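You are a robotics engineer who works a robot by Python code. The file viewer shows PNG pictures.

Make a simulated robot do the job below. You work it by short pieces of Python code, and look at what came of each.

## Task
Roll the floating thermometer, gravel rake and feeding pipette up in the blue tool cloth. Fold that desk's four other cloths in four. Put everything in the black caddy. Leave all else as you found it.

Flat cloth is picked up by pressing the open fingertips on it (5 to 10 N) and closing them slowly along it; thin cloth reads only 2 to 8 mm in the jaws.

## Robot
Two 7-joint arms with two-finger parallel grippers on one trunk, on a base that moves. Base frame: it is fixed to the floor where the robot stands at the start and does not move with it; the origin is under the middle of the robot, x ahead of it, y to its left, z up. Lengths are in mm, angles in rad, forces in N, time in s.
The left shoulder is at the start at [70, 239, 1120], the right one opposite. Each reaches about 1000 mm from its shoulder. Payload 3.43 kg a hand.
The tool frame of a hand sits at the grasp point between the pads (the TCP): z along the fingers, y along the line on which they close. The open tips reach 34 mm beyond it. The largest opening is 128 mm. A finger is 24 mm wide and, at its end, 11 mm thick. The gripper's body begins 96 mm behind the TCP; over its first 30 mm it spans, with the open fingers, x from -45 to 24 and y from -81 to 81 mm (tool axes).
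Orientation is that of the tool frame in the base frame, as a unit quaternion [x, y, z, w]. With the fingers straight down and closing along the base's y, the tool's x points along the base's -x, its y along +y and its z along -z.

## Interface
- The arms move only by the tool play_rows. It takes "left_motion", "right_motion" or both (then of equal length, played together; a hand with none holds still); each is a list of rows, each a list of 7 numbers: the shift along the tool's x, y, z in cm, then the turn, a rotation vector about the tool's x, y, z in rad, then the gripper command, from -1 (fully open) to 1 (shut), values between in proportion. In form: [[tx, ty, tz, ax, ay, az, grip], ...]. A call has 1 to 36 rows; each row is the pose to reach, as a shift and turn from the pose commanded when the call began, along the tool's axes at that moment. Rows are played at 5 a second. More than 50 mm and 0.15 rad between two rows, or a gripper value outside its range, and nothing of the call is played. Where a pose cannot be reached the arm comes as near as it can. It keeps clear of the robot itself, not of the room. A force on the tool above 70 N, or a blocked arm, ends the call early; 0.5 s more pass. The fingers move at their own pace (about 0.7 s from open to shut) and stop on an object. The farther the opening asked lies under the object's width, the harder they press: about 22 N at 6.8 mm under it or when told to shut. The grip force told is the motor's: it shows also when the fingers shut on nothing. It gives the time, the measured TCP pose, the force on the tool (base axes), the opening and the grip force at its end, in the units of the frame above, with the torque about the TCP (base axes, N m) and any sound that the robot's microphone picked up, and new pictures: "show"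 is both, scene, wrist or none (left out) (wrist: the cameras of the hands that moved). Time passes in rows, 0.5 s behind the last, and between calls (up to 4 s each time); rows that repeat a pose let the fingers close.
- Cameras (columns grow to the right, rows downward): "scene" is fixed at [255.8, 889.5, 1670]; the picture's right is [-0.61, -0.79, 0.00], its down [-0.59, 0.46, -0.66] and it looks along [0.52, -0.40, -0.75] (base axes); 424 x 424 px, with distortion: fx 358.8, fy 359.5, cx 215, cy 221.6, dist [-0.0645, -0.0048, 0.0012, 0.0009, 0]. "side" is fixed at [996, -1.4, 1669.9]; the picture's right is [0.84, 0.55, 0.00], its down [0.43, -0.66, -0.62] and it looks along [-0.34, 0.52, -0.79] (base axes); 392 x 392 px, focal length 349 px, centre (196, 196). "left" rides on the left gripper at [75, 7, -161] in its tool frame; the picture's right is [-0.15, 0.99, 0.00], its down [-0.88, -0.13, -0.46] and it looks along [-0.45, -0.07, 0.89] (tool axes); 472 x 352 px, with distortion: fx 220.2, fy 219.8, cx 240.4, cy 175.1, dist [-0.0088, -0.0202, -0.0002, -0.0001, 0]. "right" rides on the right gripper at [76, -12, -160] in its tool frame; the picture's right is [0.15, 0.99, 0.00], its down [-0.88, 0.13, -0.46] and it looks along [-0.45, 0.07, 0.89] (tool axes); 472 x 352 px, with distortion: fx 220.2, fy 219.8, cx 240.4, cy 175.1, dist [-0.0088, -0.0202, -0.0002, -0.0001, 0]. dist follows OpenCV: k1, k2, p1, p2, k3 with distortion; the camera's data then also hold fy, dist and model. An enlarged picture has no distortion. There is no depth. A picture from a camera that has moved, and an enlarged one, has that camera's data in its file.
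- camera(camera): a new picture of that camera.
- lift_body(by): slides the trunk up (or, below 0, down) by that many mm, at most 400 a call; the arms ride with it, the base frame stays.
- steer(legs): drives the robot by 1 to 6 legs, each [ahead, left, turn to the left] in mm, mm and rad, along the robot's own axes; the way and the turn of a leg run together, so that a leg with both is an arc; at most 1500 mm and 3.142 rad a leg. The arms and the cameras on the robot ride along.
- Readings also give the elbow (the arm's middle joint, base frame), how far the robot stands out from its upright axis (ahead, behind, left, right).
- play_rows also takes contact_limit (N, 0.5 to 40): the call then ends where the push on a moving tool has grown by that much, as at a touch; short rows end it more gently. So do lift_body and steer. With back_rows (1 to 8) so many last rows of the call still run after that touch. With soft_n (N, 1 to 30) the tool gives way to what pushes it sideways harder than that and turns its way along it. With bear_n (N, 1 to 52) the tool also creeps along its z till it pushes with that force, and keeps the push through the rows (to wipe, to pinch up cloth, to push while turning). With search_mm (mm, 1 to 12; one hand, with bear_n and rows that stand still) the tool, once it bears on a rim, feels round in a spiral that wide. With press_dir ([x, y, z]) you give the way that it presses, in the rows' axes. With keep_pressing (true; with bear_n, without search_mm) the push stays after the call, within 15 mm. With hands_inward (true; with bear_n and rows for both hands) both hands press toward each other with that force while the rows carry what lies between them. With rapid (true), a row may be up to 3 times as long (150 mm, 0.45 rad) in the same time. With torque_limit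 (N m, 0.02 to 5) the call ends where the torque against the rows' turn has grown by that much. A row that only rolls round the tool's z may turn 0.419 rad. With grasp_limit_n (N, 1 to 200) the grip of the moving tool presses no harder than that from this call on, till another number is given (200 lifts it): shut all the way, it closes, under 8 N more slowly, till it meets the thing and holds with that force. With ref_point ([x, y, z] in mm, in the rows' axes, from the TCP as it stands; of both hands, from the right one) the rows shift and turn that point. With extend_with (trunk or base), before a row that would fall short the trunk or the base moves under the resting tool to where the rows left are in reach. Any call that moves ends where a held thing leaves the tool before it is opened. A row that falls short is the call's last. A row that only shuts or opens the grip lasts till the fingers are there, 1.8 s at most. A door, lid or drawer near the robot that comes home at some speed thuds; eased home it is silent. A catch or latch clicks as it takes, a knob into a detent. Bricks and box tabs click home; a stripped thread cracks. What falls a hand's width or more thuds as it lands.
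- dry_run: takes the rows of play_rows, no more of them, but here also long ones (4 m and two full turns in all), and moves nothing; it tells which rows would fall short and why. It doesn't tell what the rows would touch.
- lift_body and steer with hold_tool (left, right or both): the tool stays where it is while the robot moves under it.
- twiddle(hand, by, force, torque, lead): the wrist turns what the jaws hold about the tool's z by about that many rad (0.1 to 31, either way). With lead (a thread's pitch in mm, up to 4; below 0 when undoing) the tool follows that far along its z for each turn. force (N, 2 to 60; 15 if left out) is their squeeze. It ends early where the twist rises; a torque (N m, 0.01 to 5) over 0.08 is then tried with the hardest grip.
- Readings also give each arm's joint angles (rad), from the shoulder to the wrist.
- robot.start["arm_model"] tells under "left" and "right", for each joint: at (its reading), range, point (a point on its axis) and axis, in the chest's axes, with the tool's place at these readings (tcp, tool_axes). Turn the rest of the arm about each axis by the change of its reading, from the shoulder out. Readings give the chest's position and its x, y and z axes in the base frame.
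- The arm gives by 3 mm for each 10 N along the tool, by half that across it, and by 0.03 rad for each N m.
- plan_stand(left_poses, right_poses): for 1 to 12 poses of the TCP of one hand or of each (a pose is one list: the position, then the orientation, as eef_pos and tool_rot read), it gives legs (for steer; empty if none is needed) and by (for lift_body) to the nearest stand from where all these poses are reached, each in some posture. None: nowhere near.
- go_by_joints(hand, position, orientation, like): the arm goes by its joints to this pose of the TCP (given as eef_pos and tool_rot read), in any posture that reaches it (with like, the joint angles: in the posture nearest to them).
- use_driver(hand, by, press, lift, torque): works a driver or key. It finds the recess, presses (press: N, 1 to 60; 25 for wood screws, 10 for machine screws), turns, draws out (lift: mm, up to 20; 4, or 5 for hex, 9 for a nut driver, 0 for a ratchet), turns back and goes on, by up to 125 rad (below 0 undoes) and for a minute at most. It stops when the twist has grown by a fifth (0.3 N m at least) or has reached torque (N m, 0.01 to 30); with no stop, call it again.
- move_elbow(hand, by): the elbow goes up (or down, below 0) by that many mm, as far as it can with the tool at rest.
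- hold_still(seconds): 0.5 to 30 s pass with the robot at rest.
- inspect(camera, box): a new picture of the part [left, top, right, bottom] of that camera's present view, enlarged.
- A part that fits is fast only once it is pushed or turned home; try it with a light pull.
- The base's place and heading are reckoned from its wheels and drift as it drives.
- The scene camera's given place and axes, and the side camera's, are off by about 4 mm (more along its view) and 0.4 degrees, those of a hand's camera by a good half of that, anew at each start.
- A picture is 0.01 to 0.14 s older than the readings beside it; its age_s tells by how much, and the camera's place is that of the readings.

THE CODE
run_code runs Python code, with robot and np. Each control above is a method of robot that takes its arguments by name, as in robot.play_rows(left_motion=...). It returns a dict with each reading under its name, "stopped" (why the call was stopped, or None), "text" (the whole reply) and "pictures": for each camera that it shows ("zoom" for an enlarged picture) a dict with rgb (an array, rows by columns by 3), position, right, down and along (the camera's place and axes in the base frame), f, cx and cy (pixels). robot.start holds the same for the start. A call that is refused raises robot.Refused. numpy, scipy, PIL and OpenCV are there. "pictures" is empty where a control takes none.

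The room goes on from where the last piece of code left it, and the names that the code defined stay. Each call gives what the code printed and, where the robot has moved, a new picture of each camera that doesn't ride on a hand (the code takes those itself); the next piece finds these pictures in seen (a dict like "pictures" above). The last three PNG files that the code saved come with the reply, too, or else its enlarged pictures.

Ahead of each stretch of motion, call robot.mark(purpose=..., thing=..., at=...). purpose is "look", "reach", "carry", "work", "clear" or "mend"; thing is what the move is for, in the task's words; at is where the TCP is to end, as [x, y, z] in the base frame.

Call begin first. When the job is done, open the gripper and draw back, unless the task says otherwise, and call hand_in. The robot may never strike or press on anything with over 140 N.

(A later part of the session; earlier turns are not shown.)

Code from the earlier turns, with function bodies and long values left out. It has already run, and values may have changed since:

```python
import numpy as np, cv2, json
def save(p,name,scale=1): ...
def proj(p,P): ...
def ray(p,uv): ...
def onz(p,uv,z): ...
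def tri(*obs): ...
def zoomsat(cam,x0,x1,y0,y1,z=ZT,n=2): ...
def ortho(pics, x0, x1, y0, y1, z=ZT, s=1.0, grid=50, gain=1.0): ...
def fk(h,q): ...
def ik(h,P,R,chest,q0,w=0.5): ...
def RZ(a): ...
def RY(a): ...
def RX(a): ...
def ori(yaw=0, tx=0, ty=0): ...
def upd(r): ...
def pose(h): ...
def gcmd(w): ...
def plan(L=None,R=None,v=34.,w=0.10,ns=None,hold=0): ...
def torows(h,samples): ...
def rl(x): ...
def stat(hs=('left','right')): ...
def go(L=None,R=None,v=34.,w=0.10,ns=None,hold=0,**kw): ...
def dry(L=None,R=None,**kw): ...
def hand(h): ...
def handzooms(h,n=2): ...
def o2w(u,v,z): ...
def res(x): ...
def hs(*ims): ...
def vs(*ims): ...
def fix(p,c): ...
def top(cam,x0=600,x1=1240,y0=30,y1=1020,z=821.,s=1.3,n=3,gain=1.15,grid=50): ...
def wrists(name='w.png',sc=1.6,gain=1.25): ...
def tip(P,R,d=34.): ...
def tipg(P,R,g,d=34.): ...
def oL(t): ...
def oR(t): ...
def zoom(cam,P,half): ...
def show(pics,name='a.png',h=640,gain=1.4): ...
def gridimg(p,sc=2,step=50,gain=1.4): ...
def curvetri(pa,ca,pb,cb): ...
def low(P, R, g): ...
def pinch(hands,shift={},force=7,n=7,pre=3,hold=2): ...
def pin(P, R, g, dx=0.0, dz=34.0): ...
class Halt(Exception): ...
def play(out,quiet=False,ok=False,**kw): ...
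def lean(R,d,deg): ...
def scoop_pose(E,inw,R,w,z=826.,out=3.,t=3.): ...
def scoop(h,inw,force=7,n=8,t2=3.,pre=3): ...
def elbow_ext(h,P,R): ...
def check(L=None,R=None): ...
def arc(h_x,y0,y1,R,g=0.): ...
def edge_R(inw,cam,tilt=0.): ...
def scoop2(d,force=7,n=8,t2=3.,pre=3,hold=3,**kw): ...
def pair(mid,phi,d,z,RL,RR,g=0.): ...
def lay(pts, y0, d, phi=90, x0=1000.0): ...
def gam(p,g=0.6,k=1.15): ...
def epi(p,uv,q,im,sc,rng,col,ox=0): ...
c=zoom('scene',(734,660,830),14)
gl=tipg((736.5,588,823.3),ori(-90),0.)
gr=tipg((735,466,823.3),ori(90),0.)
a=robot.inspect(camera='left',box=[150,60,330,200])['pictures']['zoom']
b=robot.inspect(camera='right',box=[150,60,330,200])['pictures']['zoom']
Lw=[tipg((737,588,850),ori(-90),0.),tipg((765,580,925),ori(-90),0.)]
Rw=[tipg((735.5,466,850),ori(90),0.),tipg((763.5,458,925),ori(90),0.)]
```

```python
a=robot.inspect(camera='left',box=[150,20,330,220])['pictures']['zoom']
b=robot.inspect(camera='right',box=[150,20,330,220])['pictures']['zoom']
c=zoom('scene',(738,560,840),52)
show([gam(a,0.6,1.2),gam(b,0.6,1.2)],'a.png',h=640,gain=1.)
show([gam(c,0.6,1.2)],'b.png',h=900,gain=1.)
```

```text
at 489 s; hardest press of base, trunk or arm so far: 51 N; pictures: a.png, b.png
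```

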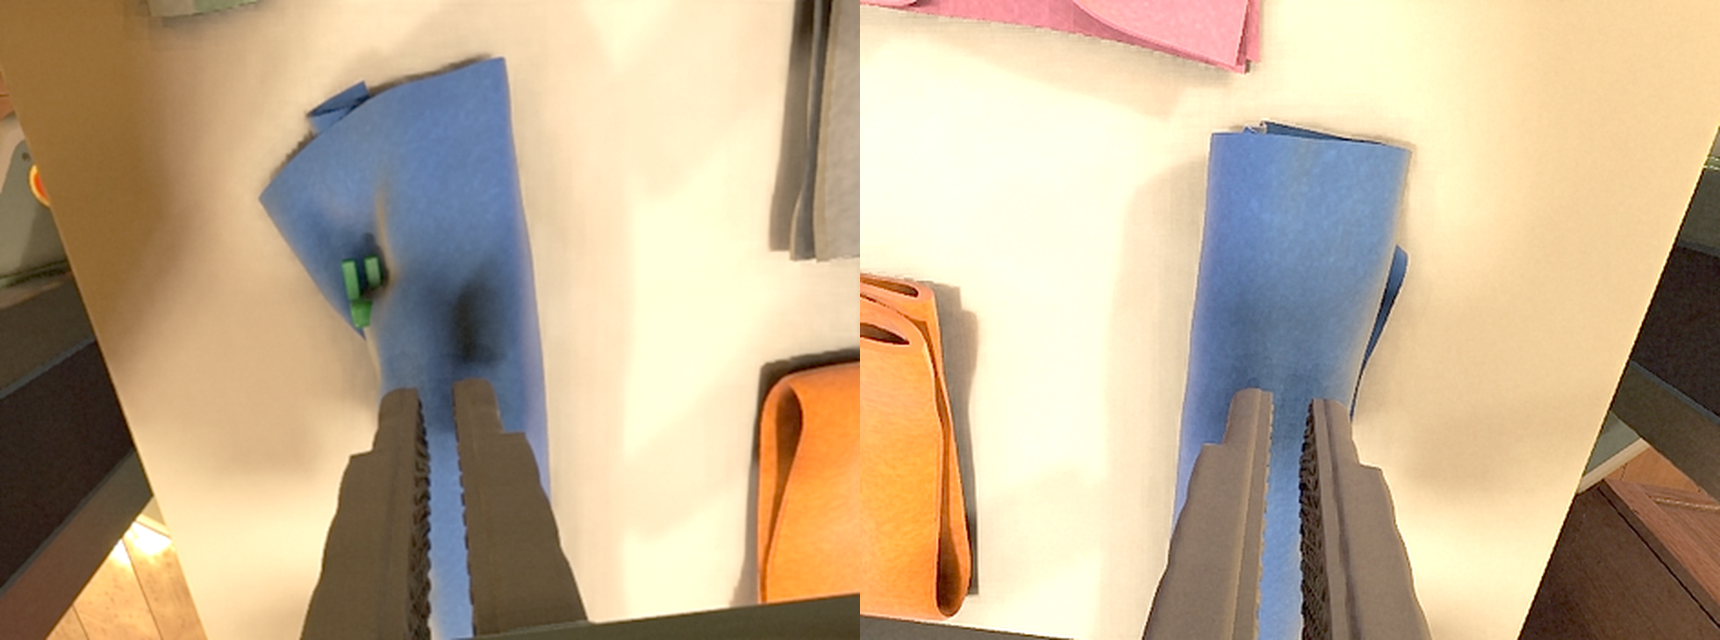

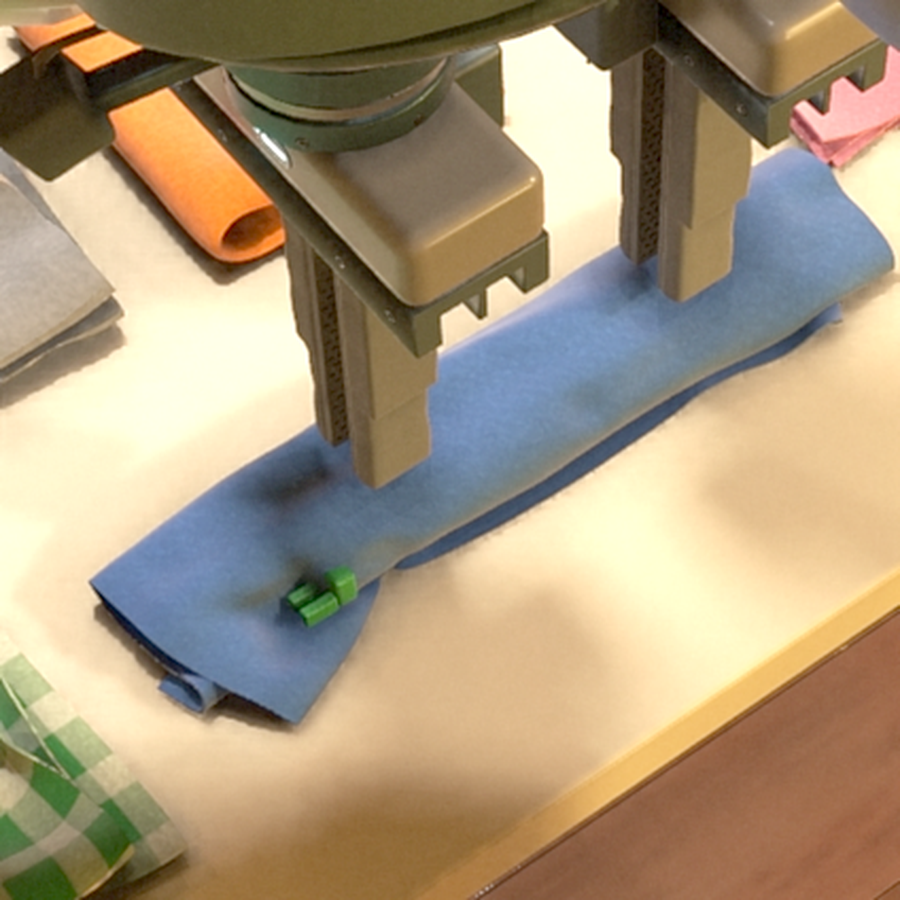

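```python
zl=handzooms('left'); zr=handzooms('right')
vs(hs(ortho(zl,670,790,520,700,832.,4.,gain=1.4,grid=10),ortho(zr,670,790,370,550,832.,4.,gain=1.3,grid=10))).save('t.png')
kc=c['rgb'].shape[0]/900; ka=a['rgb'].shape[0]/640
print('head',tri((a,(362*ka,312*ka)),(c,(341*kc,578*kc))))
print('flare',tri((a,(260*ka,198*ka)),(c,(297*kc,723*kc))))
print('left far corner',tri((a,(503*ka,58*ka)),(c,(91*kc,581*kc))))
print('tail tip',tri((b,((1398-860)*ka,246*ka)),(c,(840*kc,318*kc))))
for y in (430,466,520,588): print(y,[np.round(proj(c,np.array([750,y,z]))[0]/kc) for z in (835,845,855)])
```

```text
head (array([719.387, 617.939, 840.392]), [0.1, 0.1])
flare (array([692.743, 654.19 , 825.328]), [0.2, 0.2])
left far corner (array([770.53 , 679.429, 834.293]), [0.1, 0.1])
tail tip (array([710.981, 413.78 , 821.038]), [0.4, 0.4])
430 [array([734., 246.]), array([736., 228.]), array([737., 209.])]
466 [array([654., 296.]), array([654., 278.]), array([655., 259.])]
520 [array([528., 374.]), array([528., 356.]), array([528., 337.])]
588 [array([363., 476.]), array([362., 459.]), array([360., 441.])]
at 489 s; hardest press of base, trunk or arm so far: 51 N; pictures: t.png
```

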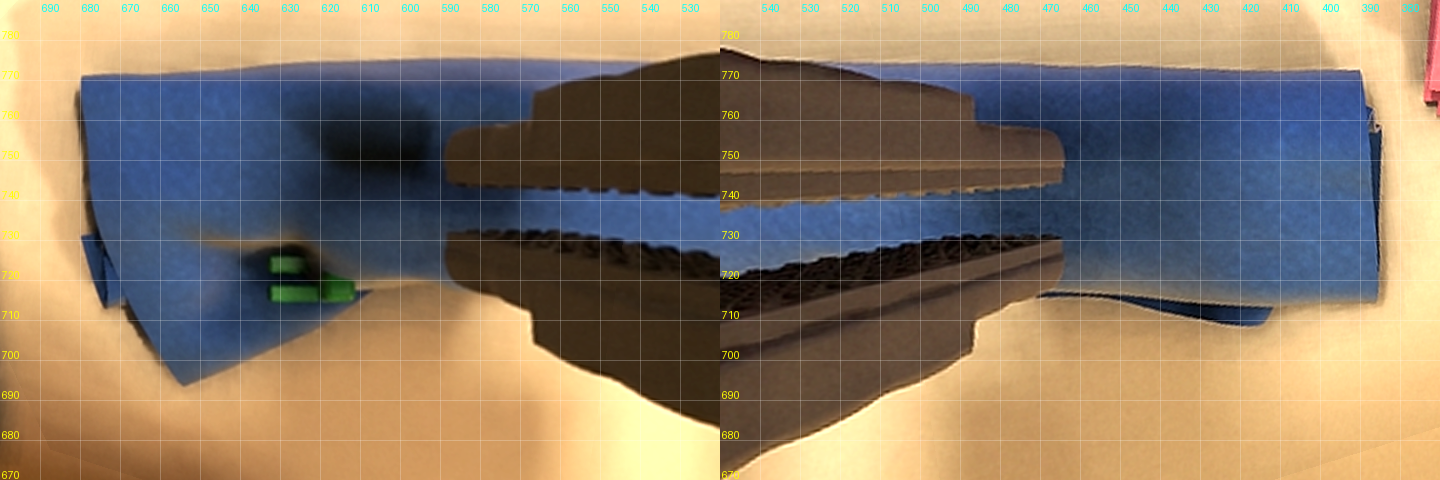

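```python
gl=tipg((746,586,822.3),ori(-90),74); gr=tipg((744.5,466,822.3),ori(90),74)
robot.mark(purpose='mend',thing='blue tool cloth roll',at=[float(x) for x in gl[0]])
go([(gl[0]+[0,0,42],gl[1],74),gl],[(gr[0]+[0,0,42],gr[1],74),gr],v=16.,ns=[4,3],grasp_limit_n=8)
sl=[(gl[0]+[1,0,0],gl[1],g) for g in (64,56,50,44,38,30,0,0,0)]; sr=[(gr[0]+[1,0,0],gr[1],g) for g in (64,56,50,44,38,30,0,0,0)]
play({'left':sl,'right':sr},grasp_limit_n=8)
a=robot.inspect(camera='left',box=[150,40,330,200])['pictures']['zoom']
b=robot.inspect(camera='right',box=[150,40,330,200])['pictures']['zoom']
c=zoom('scene',(745,560,840),52)
show([gam(a,0.6,1.2),gam(b,0.6,1.2)],'a.png',h=560,gain=1.)
show([gam(c,0.6,1.2)],'b.png',h=800,gain=1.)
r=robot.camera(camera='left'); print(r.get('left_finger_gap'),r.get('right_finger_gap'),r.get('left_grasp_force'),r.get('right_grasp_force'))
```

```text
left pos [746.5 586.2 856.2] z [ 0.  0. -1.] F [0.5, 0.3, -0.9] gap 73.8 gF 0.0 elb [838.0, 882.0, 1226.0] q [ 1.08  0.37 -2.17  2.11  0.72 -1.24  0.38]
right pos [744.4 465.8 856.1] z [ 0.  0. -1.] F [-0.1, 0.9, -0.4] gap 73.8 gF 0.0 elb [827.0, 141.0, 1134.0] q [ 0.76  0.38 -1.8   2.07  0.65 -1.53  0.32]
left pos [746.7 585.7 856. ] z [-0.01 -0.   -1.  ] F [-0.3, 0.4, -0.3] gap 40.0 gF 6.3 elb [837.0, 883.0, 1225.0] q [ 1.07  0.37 -2.17  2.1   0.73 -1.24  0.37]
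right pos [745.8 465.8 856. ] z [-0.  0. -1.] F [0.9, 0.7, -0.3] gap 45.3 gF 6.2 elb [827.0, 140.0, 1134.0] q [ 0.76  0.38 -1.79  2.07  0.66 -1.52  0.32]
None None None None
at 495 s; hardest press of base, trunk or arm so far: 51 N; pictures: scene, side, a.png, b.png
```

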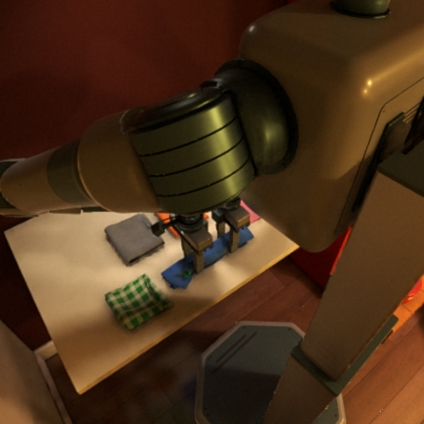

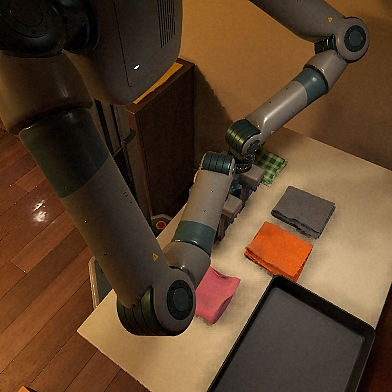

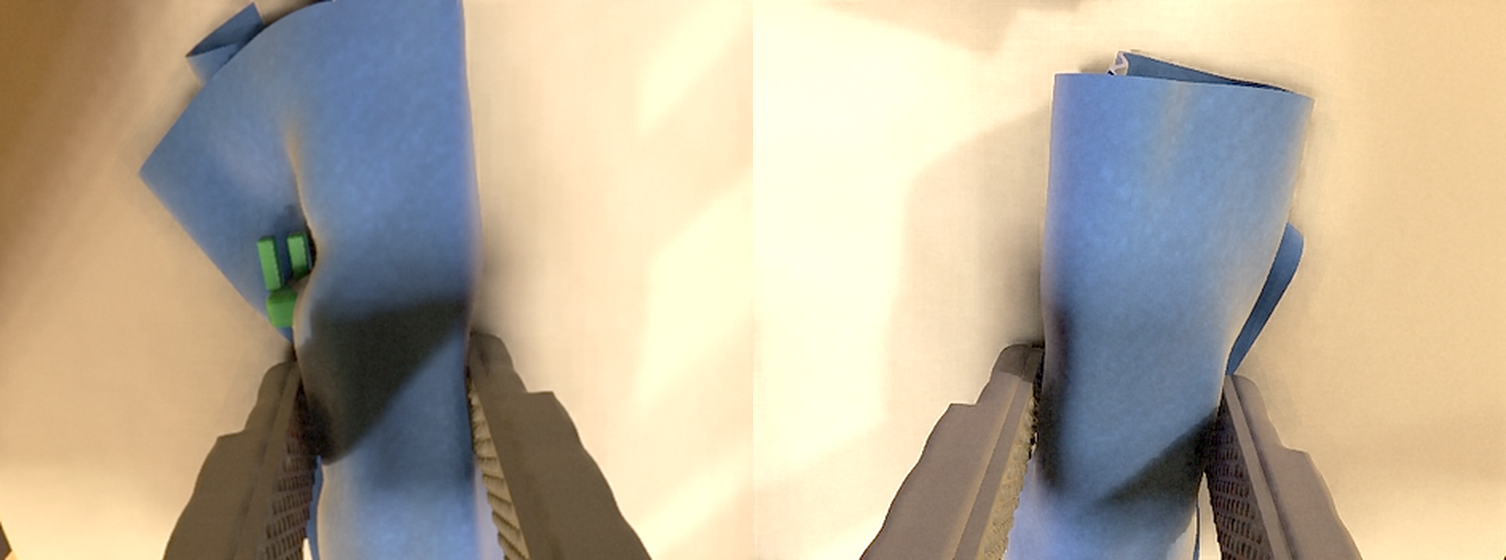

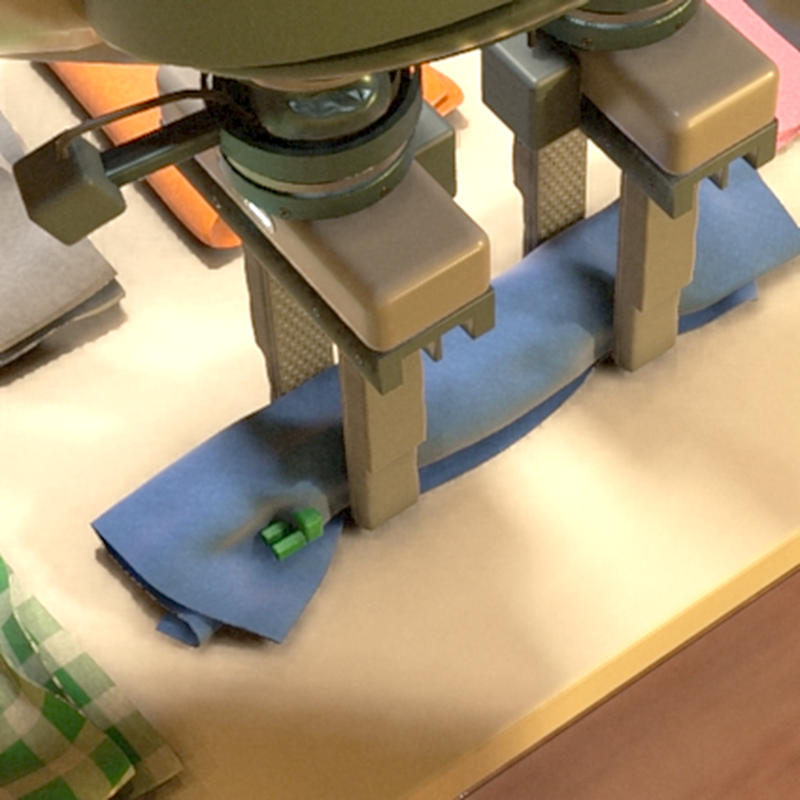

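```python
Lw=[tipg((747,586,836),ori(-90),0.)]; Rw=[tipg((745.5,466,836),ori(90),0.)]
robot.mark(purpose='carry',thing='blue tool cloth roll',at=[float(x) for x in Lw[-1][0]])
go(Lw,Rw,ns=[4],ok=True)
a=robot.inspect(camera='left',box=[150,40,330,200])['pictures']['zoom']
b=robot.inspect(camera='right',box=[150,40,330,200])['pictures']['zoom']
c=zoom('scene',(745,560,840),52)
show([gam(a,0.6,1.2),gam(b,0.6,1.2)],'a.png',h=560,gain=1.)
show([gam(c,0.6,1.2)],'b.png',h=800,gain=1.)
```

```text
left pos [746.7 586.1 869.7] z [ 0.01  0.   -1.  ] F [-0.9, 0.5, -1.9] gap 40.0 gF 6.5 elb [840.0, 885.0, 1231.0] q [ 1.09  0.37 -2.16  2.14  0.73 -1.27  0.39]
right pos [745.5 466.1 869.8] z [ 0. -0. -1.] F [1.1, 0.7, -1.3] gap 45.0 gF 6.5 elb [831.0, 141.0, 1137.0] q [ 0.77  0.38 -1.78  2.1   0.66 -1.56  0.33]
at 497 s; hardest press of base, trunk or arm so far: 51 N; pictures: scene, side, a.png, b.png
```

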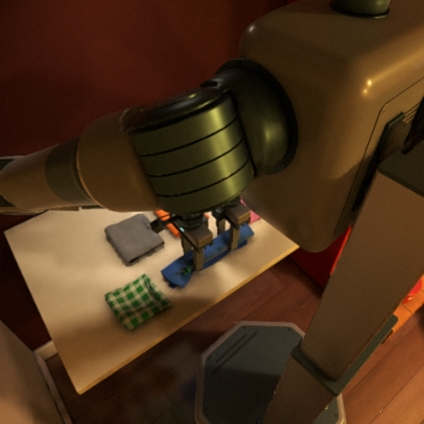

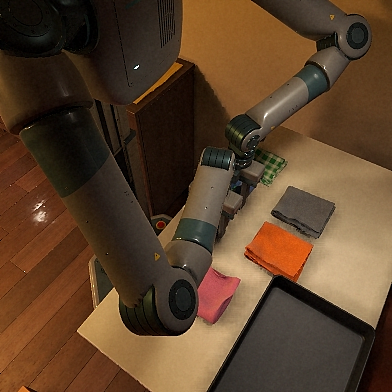

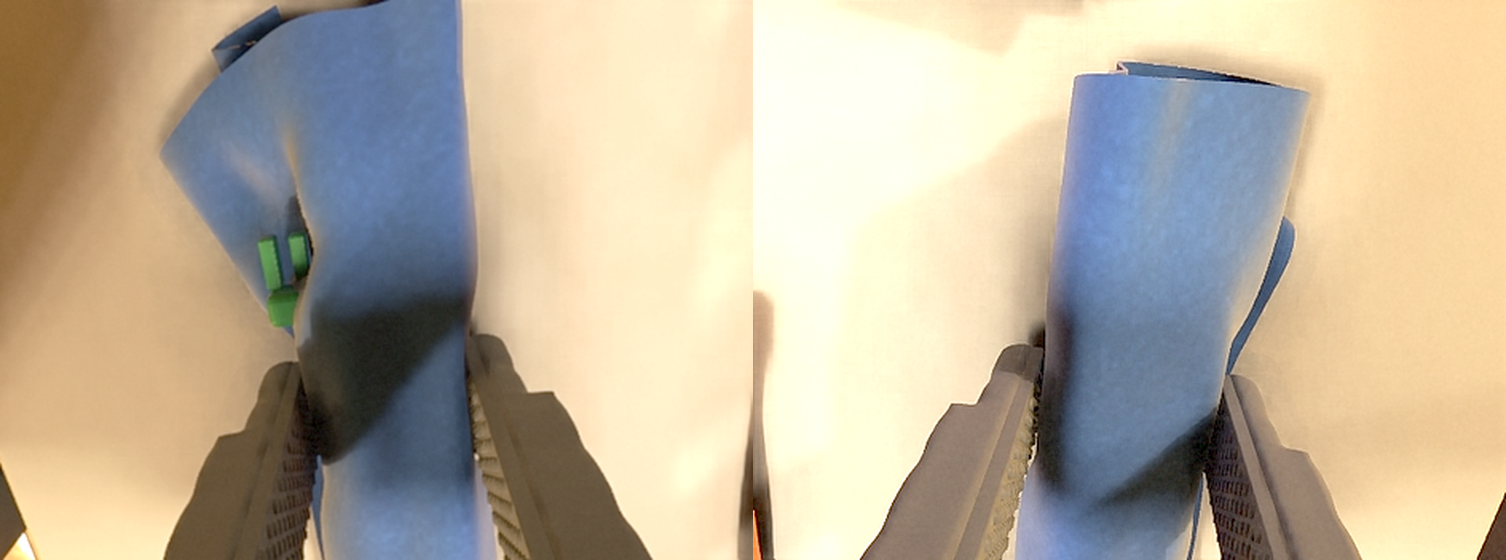

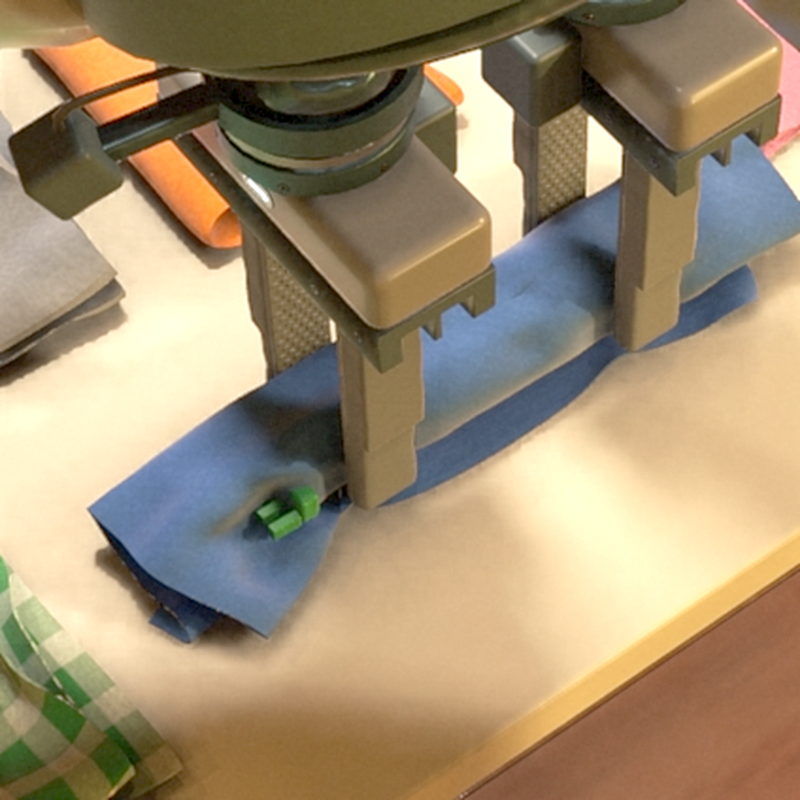

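```python
Lw=[tipg((750,586,890),ori(-90),0.)]; Rw=[tipg((748.5,466,890),ori(90),0.)]
go(Lw,Rw,ns=[7],ok=True)
a=robot.inspect(camera='left',box=[150,40,330,200])['pictures']['zoom']
b=robot.inspect(camera='right',box=[150,40,330,200])['pictures']['zoom']
c=zoom('scene',(745,560,860),56)
show([gam(a,0.6,1.2),gam(b,0.6,1.2)],'a.png',h=560,gain=1.)
show([gam(c,0.6,1.2)],'b.png',h=800,gain=1.)
```

```text
> stopped in row 6 (left hand): the held thing left the tool; the commanded pose is now the measured one
left pos [748.8 586.1 899. ] z [ 0. -0. -1.] F [0.3, 0.2, -0.6] gap 28.2 gF 0.0 elb [846.0, 889.0, 1246.0] q [ 1.12  0.39 -2.13  2.21  0.77 -1.31  0.4 ]
right pos [747.  466.1 899.4] z [-0. -0. -1.] F [0.0, 1.1, -0.6] gap 32.9 gF 0.0 elb [842.0, 143.0, 1149.0] q [ 0.8   0.38 -1.76  2.16  0.72 -1.61  0.36]
at 500 s; hardest press of base, trunk or arm so far: 51 N; pictures: scene, side, a.png, b.png
```

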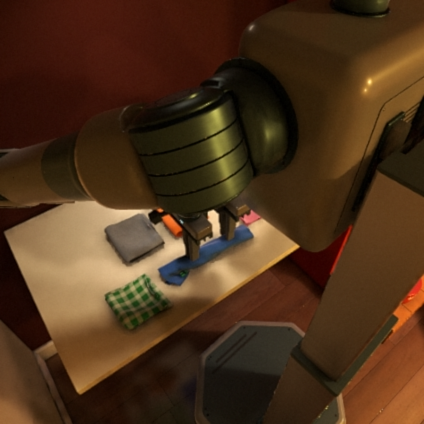

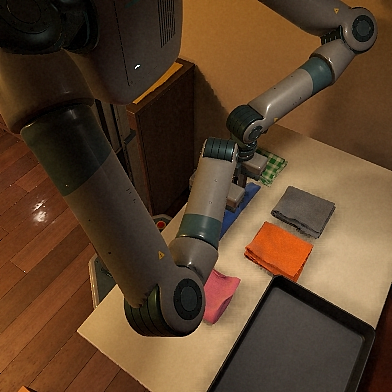

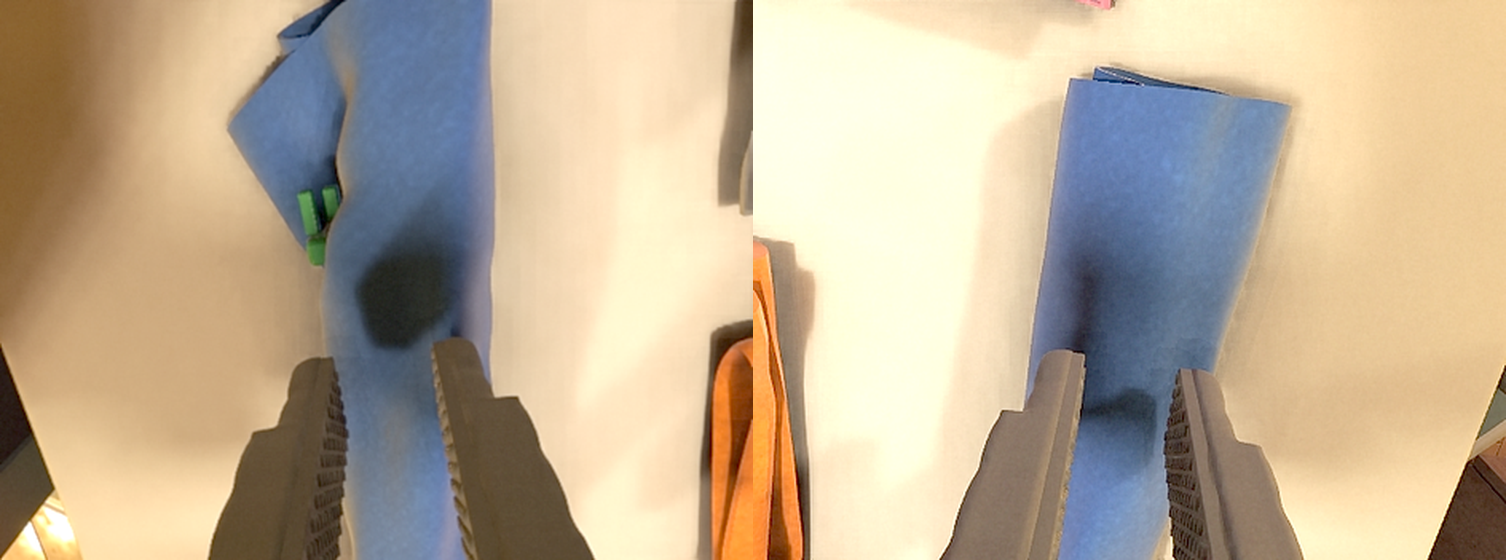

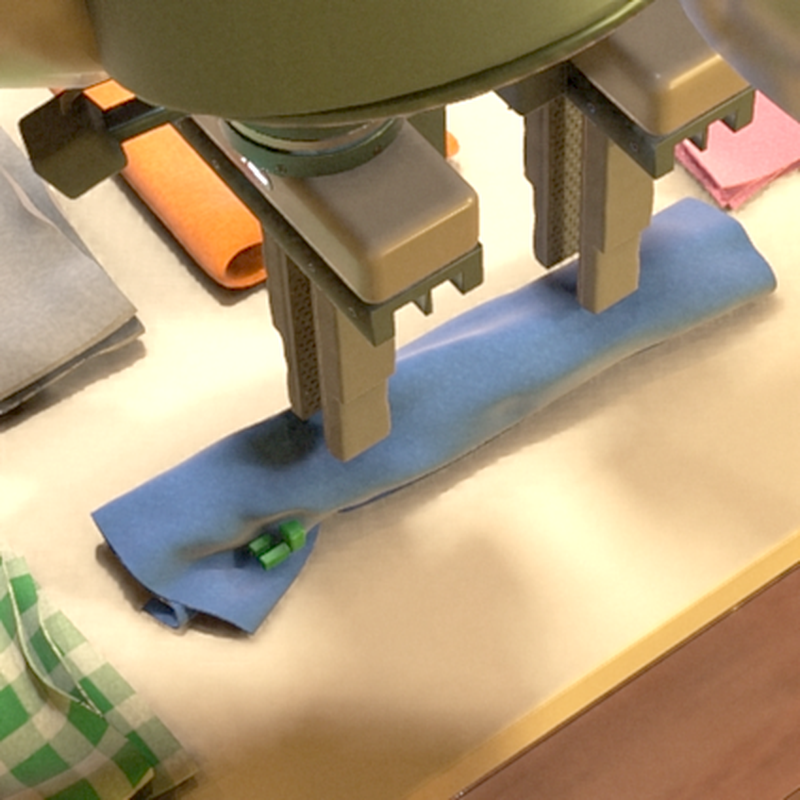

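```python
zl=handzooms('left'); zr=handzooms('right')
vs(hs(ortho(zl,680,800,520,700,832.,4.,gain=1.4,grid=10),ortho(zr,680,800,370,550,832.,4.,gain=1.3,grid=10))).save('t.png')
a=robot.inspect(camera='right',box=[205,40,295,110])['pictures']['zoom']
b=robot.inspect(camera='left',box=[190,20,280,90])['pictures']['zoom']
c=zoom('scene',(740,660,830),13); d=zoom('side',(745,395,830),13)
show([gam(b,0.55,1.3),gam(a,0.55,1.3)],'a.png',h=560,gain=1.)
show([gam(c,0.5,1.4),gam(d,0.5,1.4)],'b.png',h=700,gain=1.)
```

```text
at 500 s; hardest press of base, trunk or arm so far: 51 N; pictures: t.png, a.png, b.png
```

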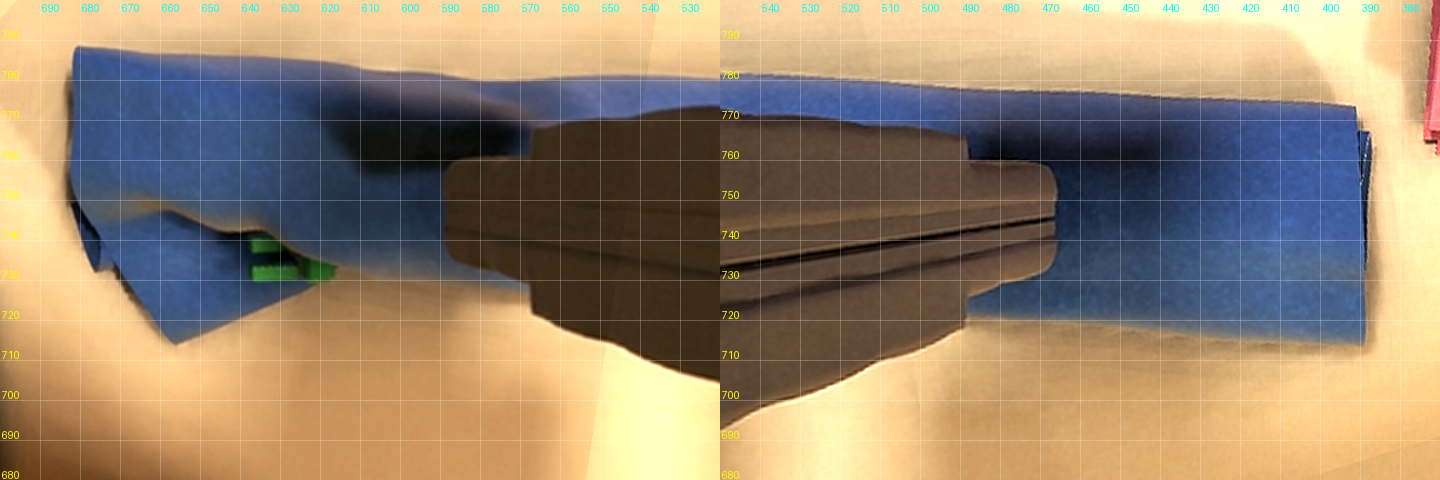

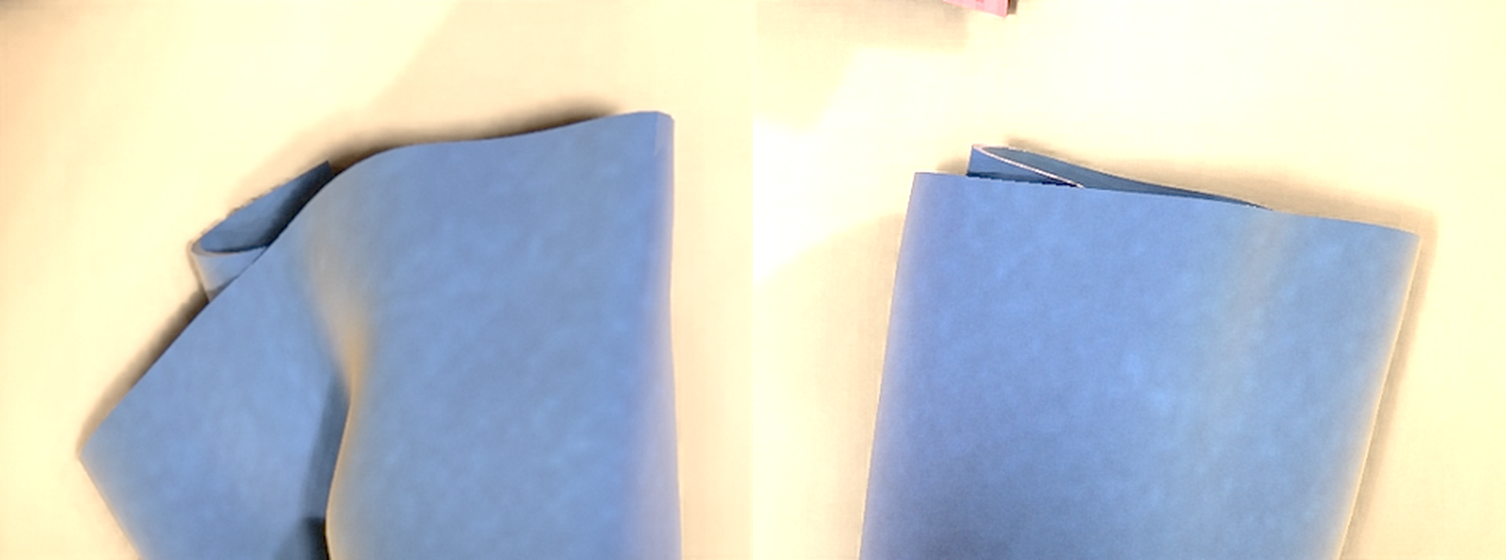

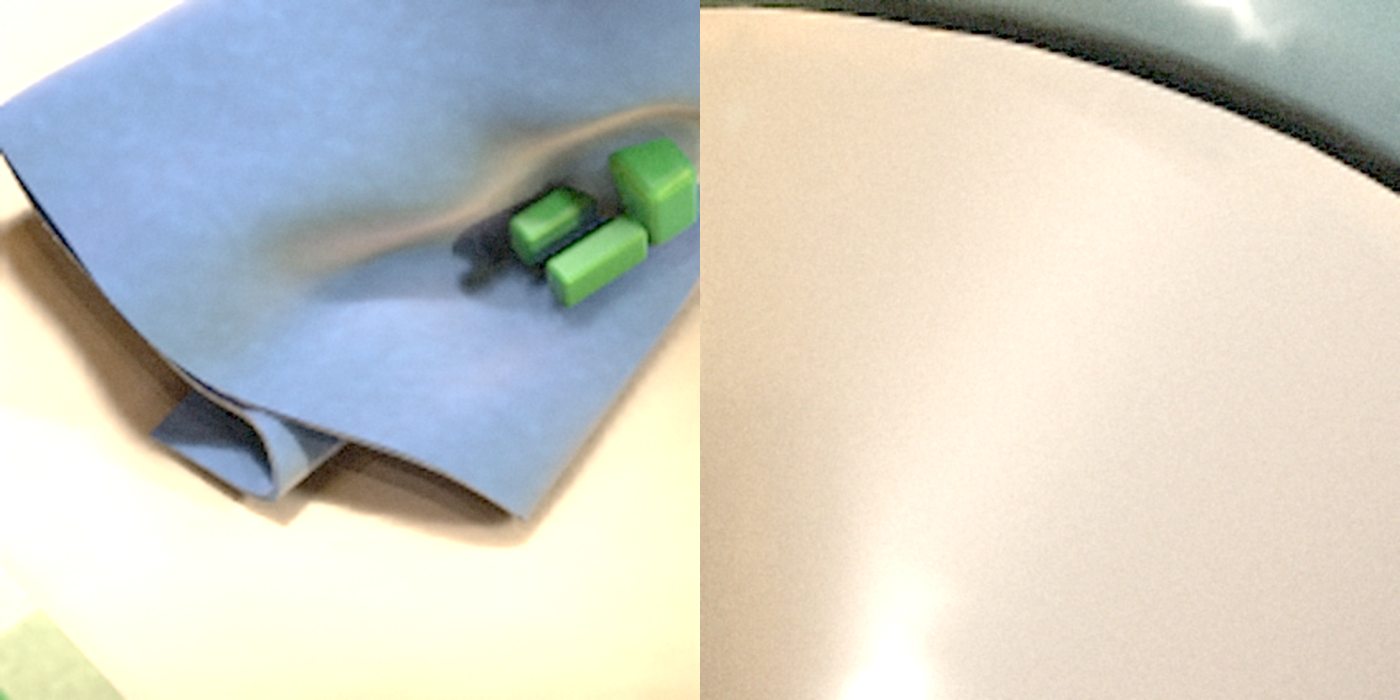

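```python
gl=tipg((754.5,588,822.0),ori(-93),72); gr=tipg((748.5,468,822.0),ori(87),72)
robot.mark(purpose='mend',thing='blue tool cloth roll',at=[float(x) for x in gl[0]])
go([(gl[0]+[0,0,44],gl[1],72),gl],[(gr[0]+[0,0,44],gr[1],72),gr],v=16.,ns=[4,3],grasp_limit_n=14,quiet=True)
G=(62,55,50,46,42,38,34,30,26,22,18,14,0,0)
play({'left':[(gl[0],gl[1],g) for g in G],'right':[(gr[0],gr[1],g) for g in G]},grasp_limit_n=14,ok=True)
def look_roll(z=840):
    a=robot.inspect(camera='left',box=[150,30,330,200])['pictures']['zoom']
    b=robot.inspect(camera='right',box=[150,30,330,200])['pictures']['zoom']
    m=(pose('left')[0]+pose('right')[0])/2
    c=zoom('scene',(m[0],m[1]+25,m[2]-25),56)
    show([gam(a,0.6,1.2),gam(b,0.6,1.2)],'a.png',h=560,gain=1.)
    show([gam(c,0.6,1.2)],'b.png',h=800,gain=1.)
look_roll()
```

```text
left pos [754.4 587.9 857.3] z [-0.  0. -1.] F [1.1, 0.5, 1.9] gap 27.9 gF 12.1 elb [840.0, 884.0, 1232.0] q [ 1.09  0.37 -2.17  2.09  0.74 -1.23  0.3 ]
right pos [747.9 468.1 856.6] z [ 0.01 -0.   -1.  ] F [0.3, -2.0, -1.0] gap 26.0 gF 12.3 elb [824.0, 142.0, 1132.0] q [ 0.74  0.38 -1.78  2.06  0.64 -1.54  0.35]
at 508 s; hardest press of base, trunk or arm so far: 51 N; pictures: scene, side, a.png, b.png
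```

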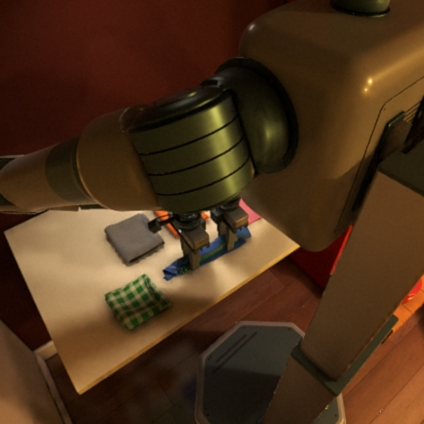

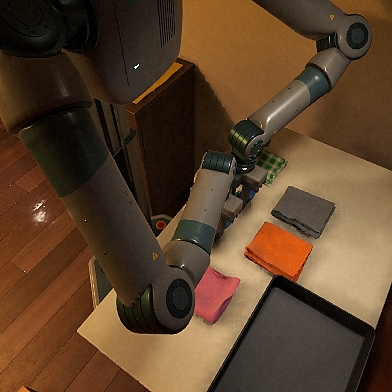

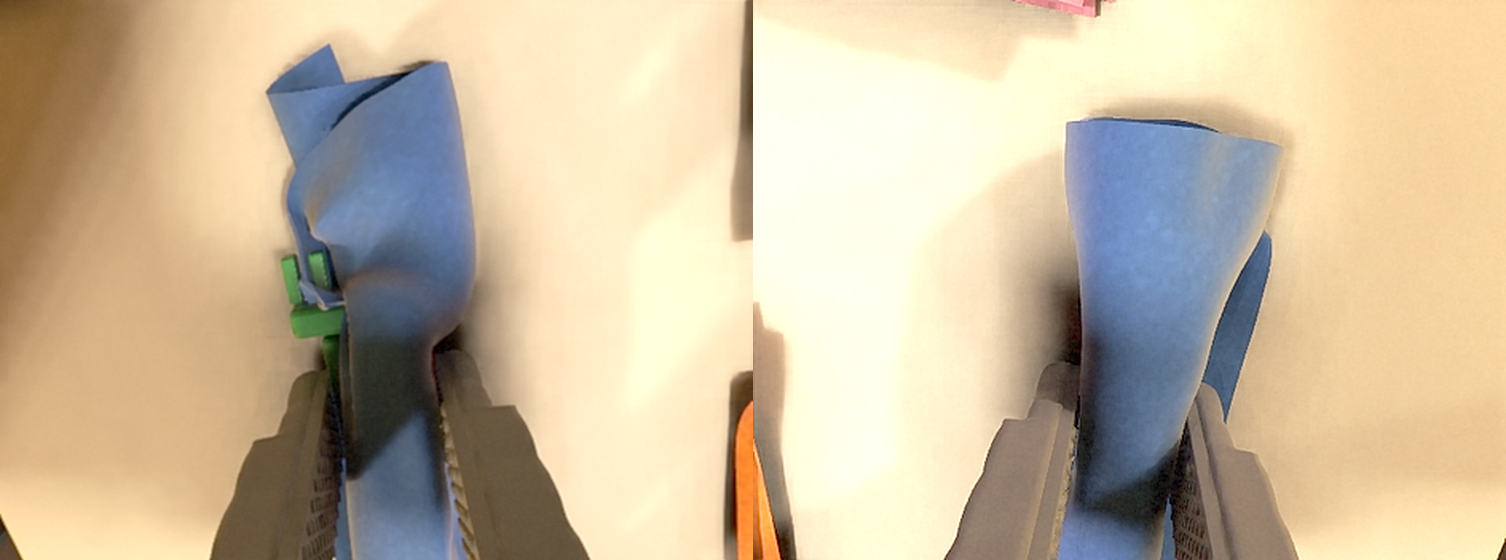

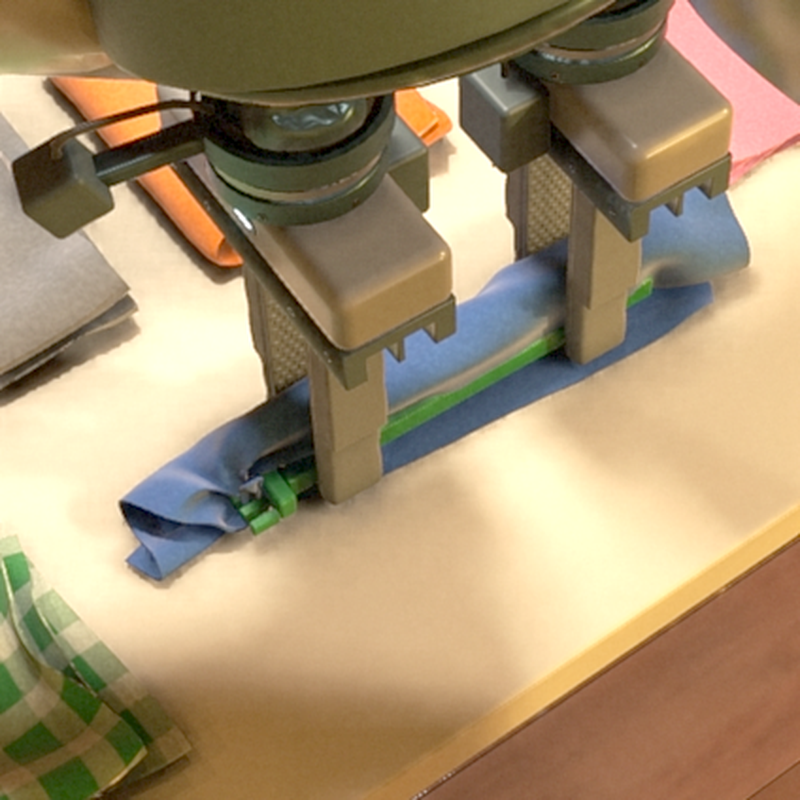

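```python
def duo(m,z,phi=87,t=0,g=0.,d=120.2):
    Q=RZ(phi-90); return pair(m,phi,d,z,Q@ori(-90,t),Q@ori(90,t),g)
K=[duo((752,528.5),850),duo((760,531),890)]
robot.mark(purpose='mend',thing='blue tool cloth roll',at=[float(x) for x in K[-1][0][0]])
go([k[0] for k in K],[k[1] for k in K],ns=[3,4],ok=True)
look_roll()
```

```text
left pos [763.4 591.1 922.3] z [ 0. -0. -1.] F [6.1, -1.8, -1.3] gap 27.3 gF 12.3 elb [854.0, 897.0, 1270.0] q [ 1.18  0.4  -2.11  2.24  0.83 -1.3   0.33]
right pos [757.3 471.4 923.5] z [-0. -0. -1.] F [-3.5, 1.9, -2.8] gap 25.7 gF 12.2 elb [850.0, 147.0, 1156.0] q [ 0.83  0.37 -1.72  2.19  0.77 -1.66  0.41]
at 511 s; hardest press of base, trunk or arm so far: 51 N; pictures: scene, side, a.png, b.png
```

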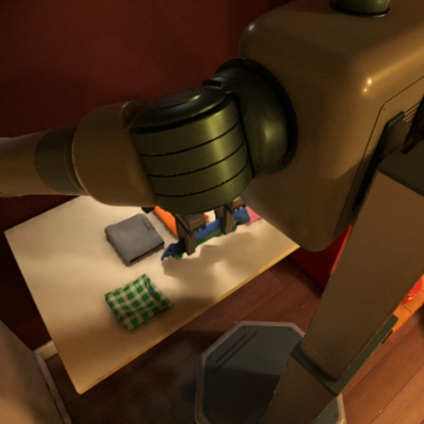

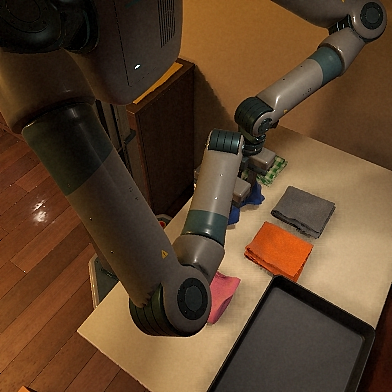

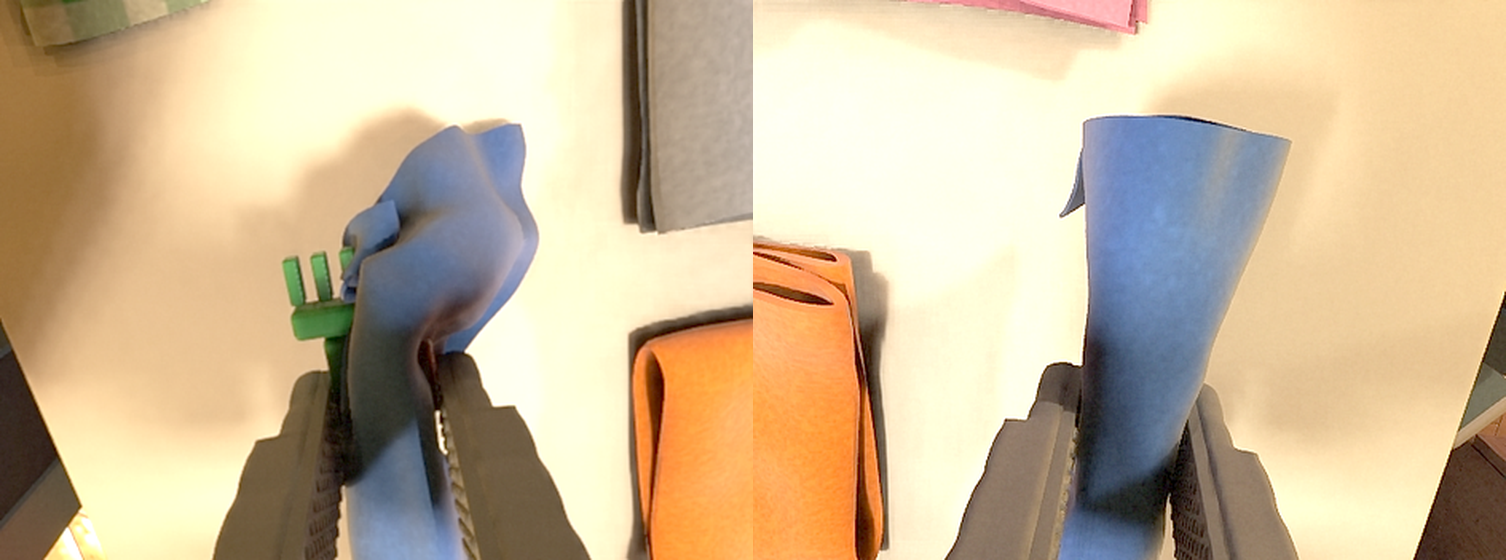

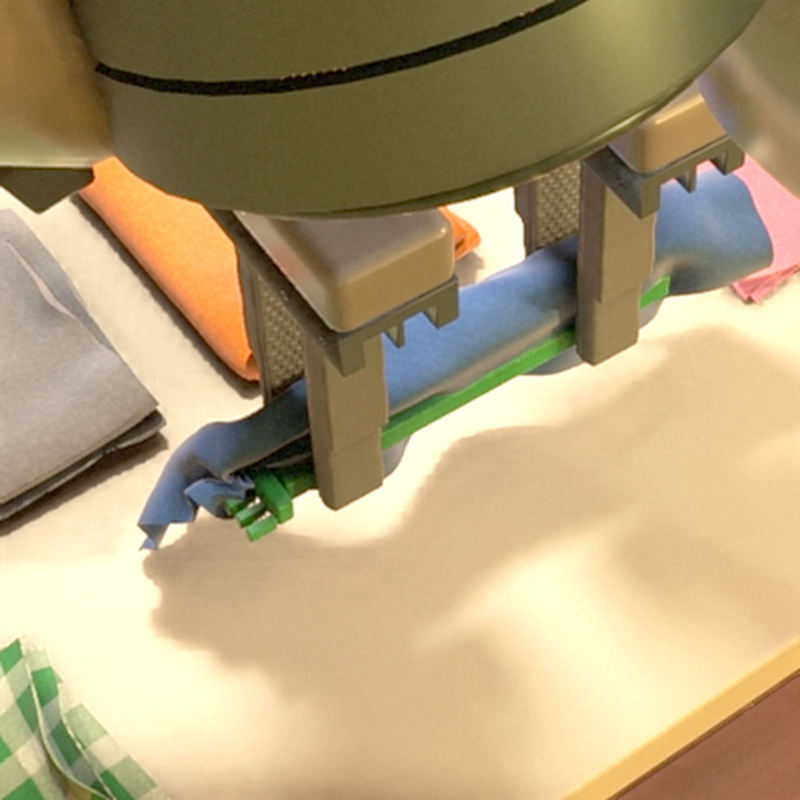

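```python
K=[duo((815,548),928),duo((1000,586),932,phi=89),duo((1130,592),912,phi=90,t=-8),duo((1128,592),876,phi=90,t=-8),duo((1095,592),848,phi=90,t=-5),duo((1060,592),827,phi=90,t=0)]
Lw=[k[0] for k in K]; Rw=[k[1] for k in K]; check(Lw[2:],Rw[2:]); r=dry(Lw,Rw,v=24.)
if 'every row' in r['text']:
    robot.mark(purpose='mend',thing='blue tool cloth roll',at=[float(x) for x in Lw[-1][0]])
    go(Lw,Rw,v=24.,ns=[3,7,6,3,3,4],ok=True)
    look_roll()
    top('side',980,1210,420,780,z=823.,s=2.5,n=2,gain=1.2,grid=25).save('t.png')
```

```text
left [1125.  652.  946.] 650 [ 865.  882. 1279.]
left [1123.  652.  910.] 663 [ 860.  872. 1258.]
left [1092.  652.  882.] 659 [ 850.  875. 1242.]
left [1060.  652.  861.] 659 [ 843.  875. 1229.]
right [1125.  532.  946.] 672 [ 931.  244. 1255.]
right [1123.  532.  910.] 685 [ 921.  254. 1234.]
right [1092.  532.  882.] 682 [ 910.  251. 1215.]
right [1060.  532.  861.] 683 [ 901.  252. 1201.]
dry 23 every row is in reach
left pos [1060.3  651.9  861.6] z [ 0. -0. -1.] F [-5.0, -3.4, -1.5] gap 27.6 gF 13.1 elb [877.0, 866.0, 1292.0] q [ 1.24  0.33 -2.    1.29  1.37 -0.98 -0.57]
right pos [1060.3  531.4  860. ] z [-0.01  0.   -1.  ] F [0.1, 4.3, 3.6] gap 25.7 gF 12.2 elb [902.0, 248.0, 1205.0] q [ 0.99  0.14 -1.54  1.15  1.06 -1.3  -0.41]
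at 525 s; hardest press of base, trunk or arm so far: 51 N; pictures: scene, side, a.png, b.png, t.png
```

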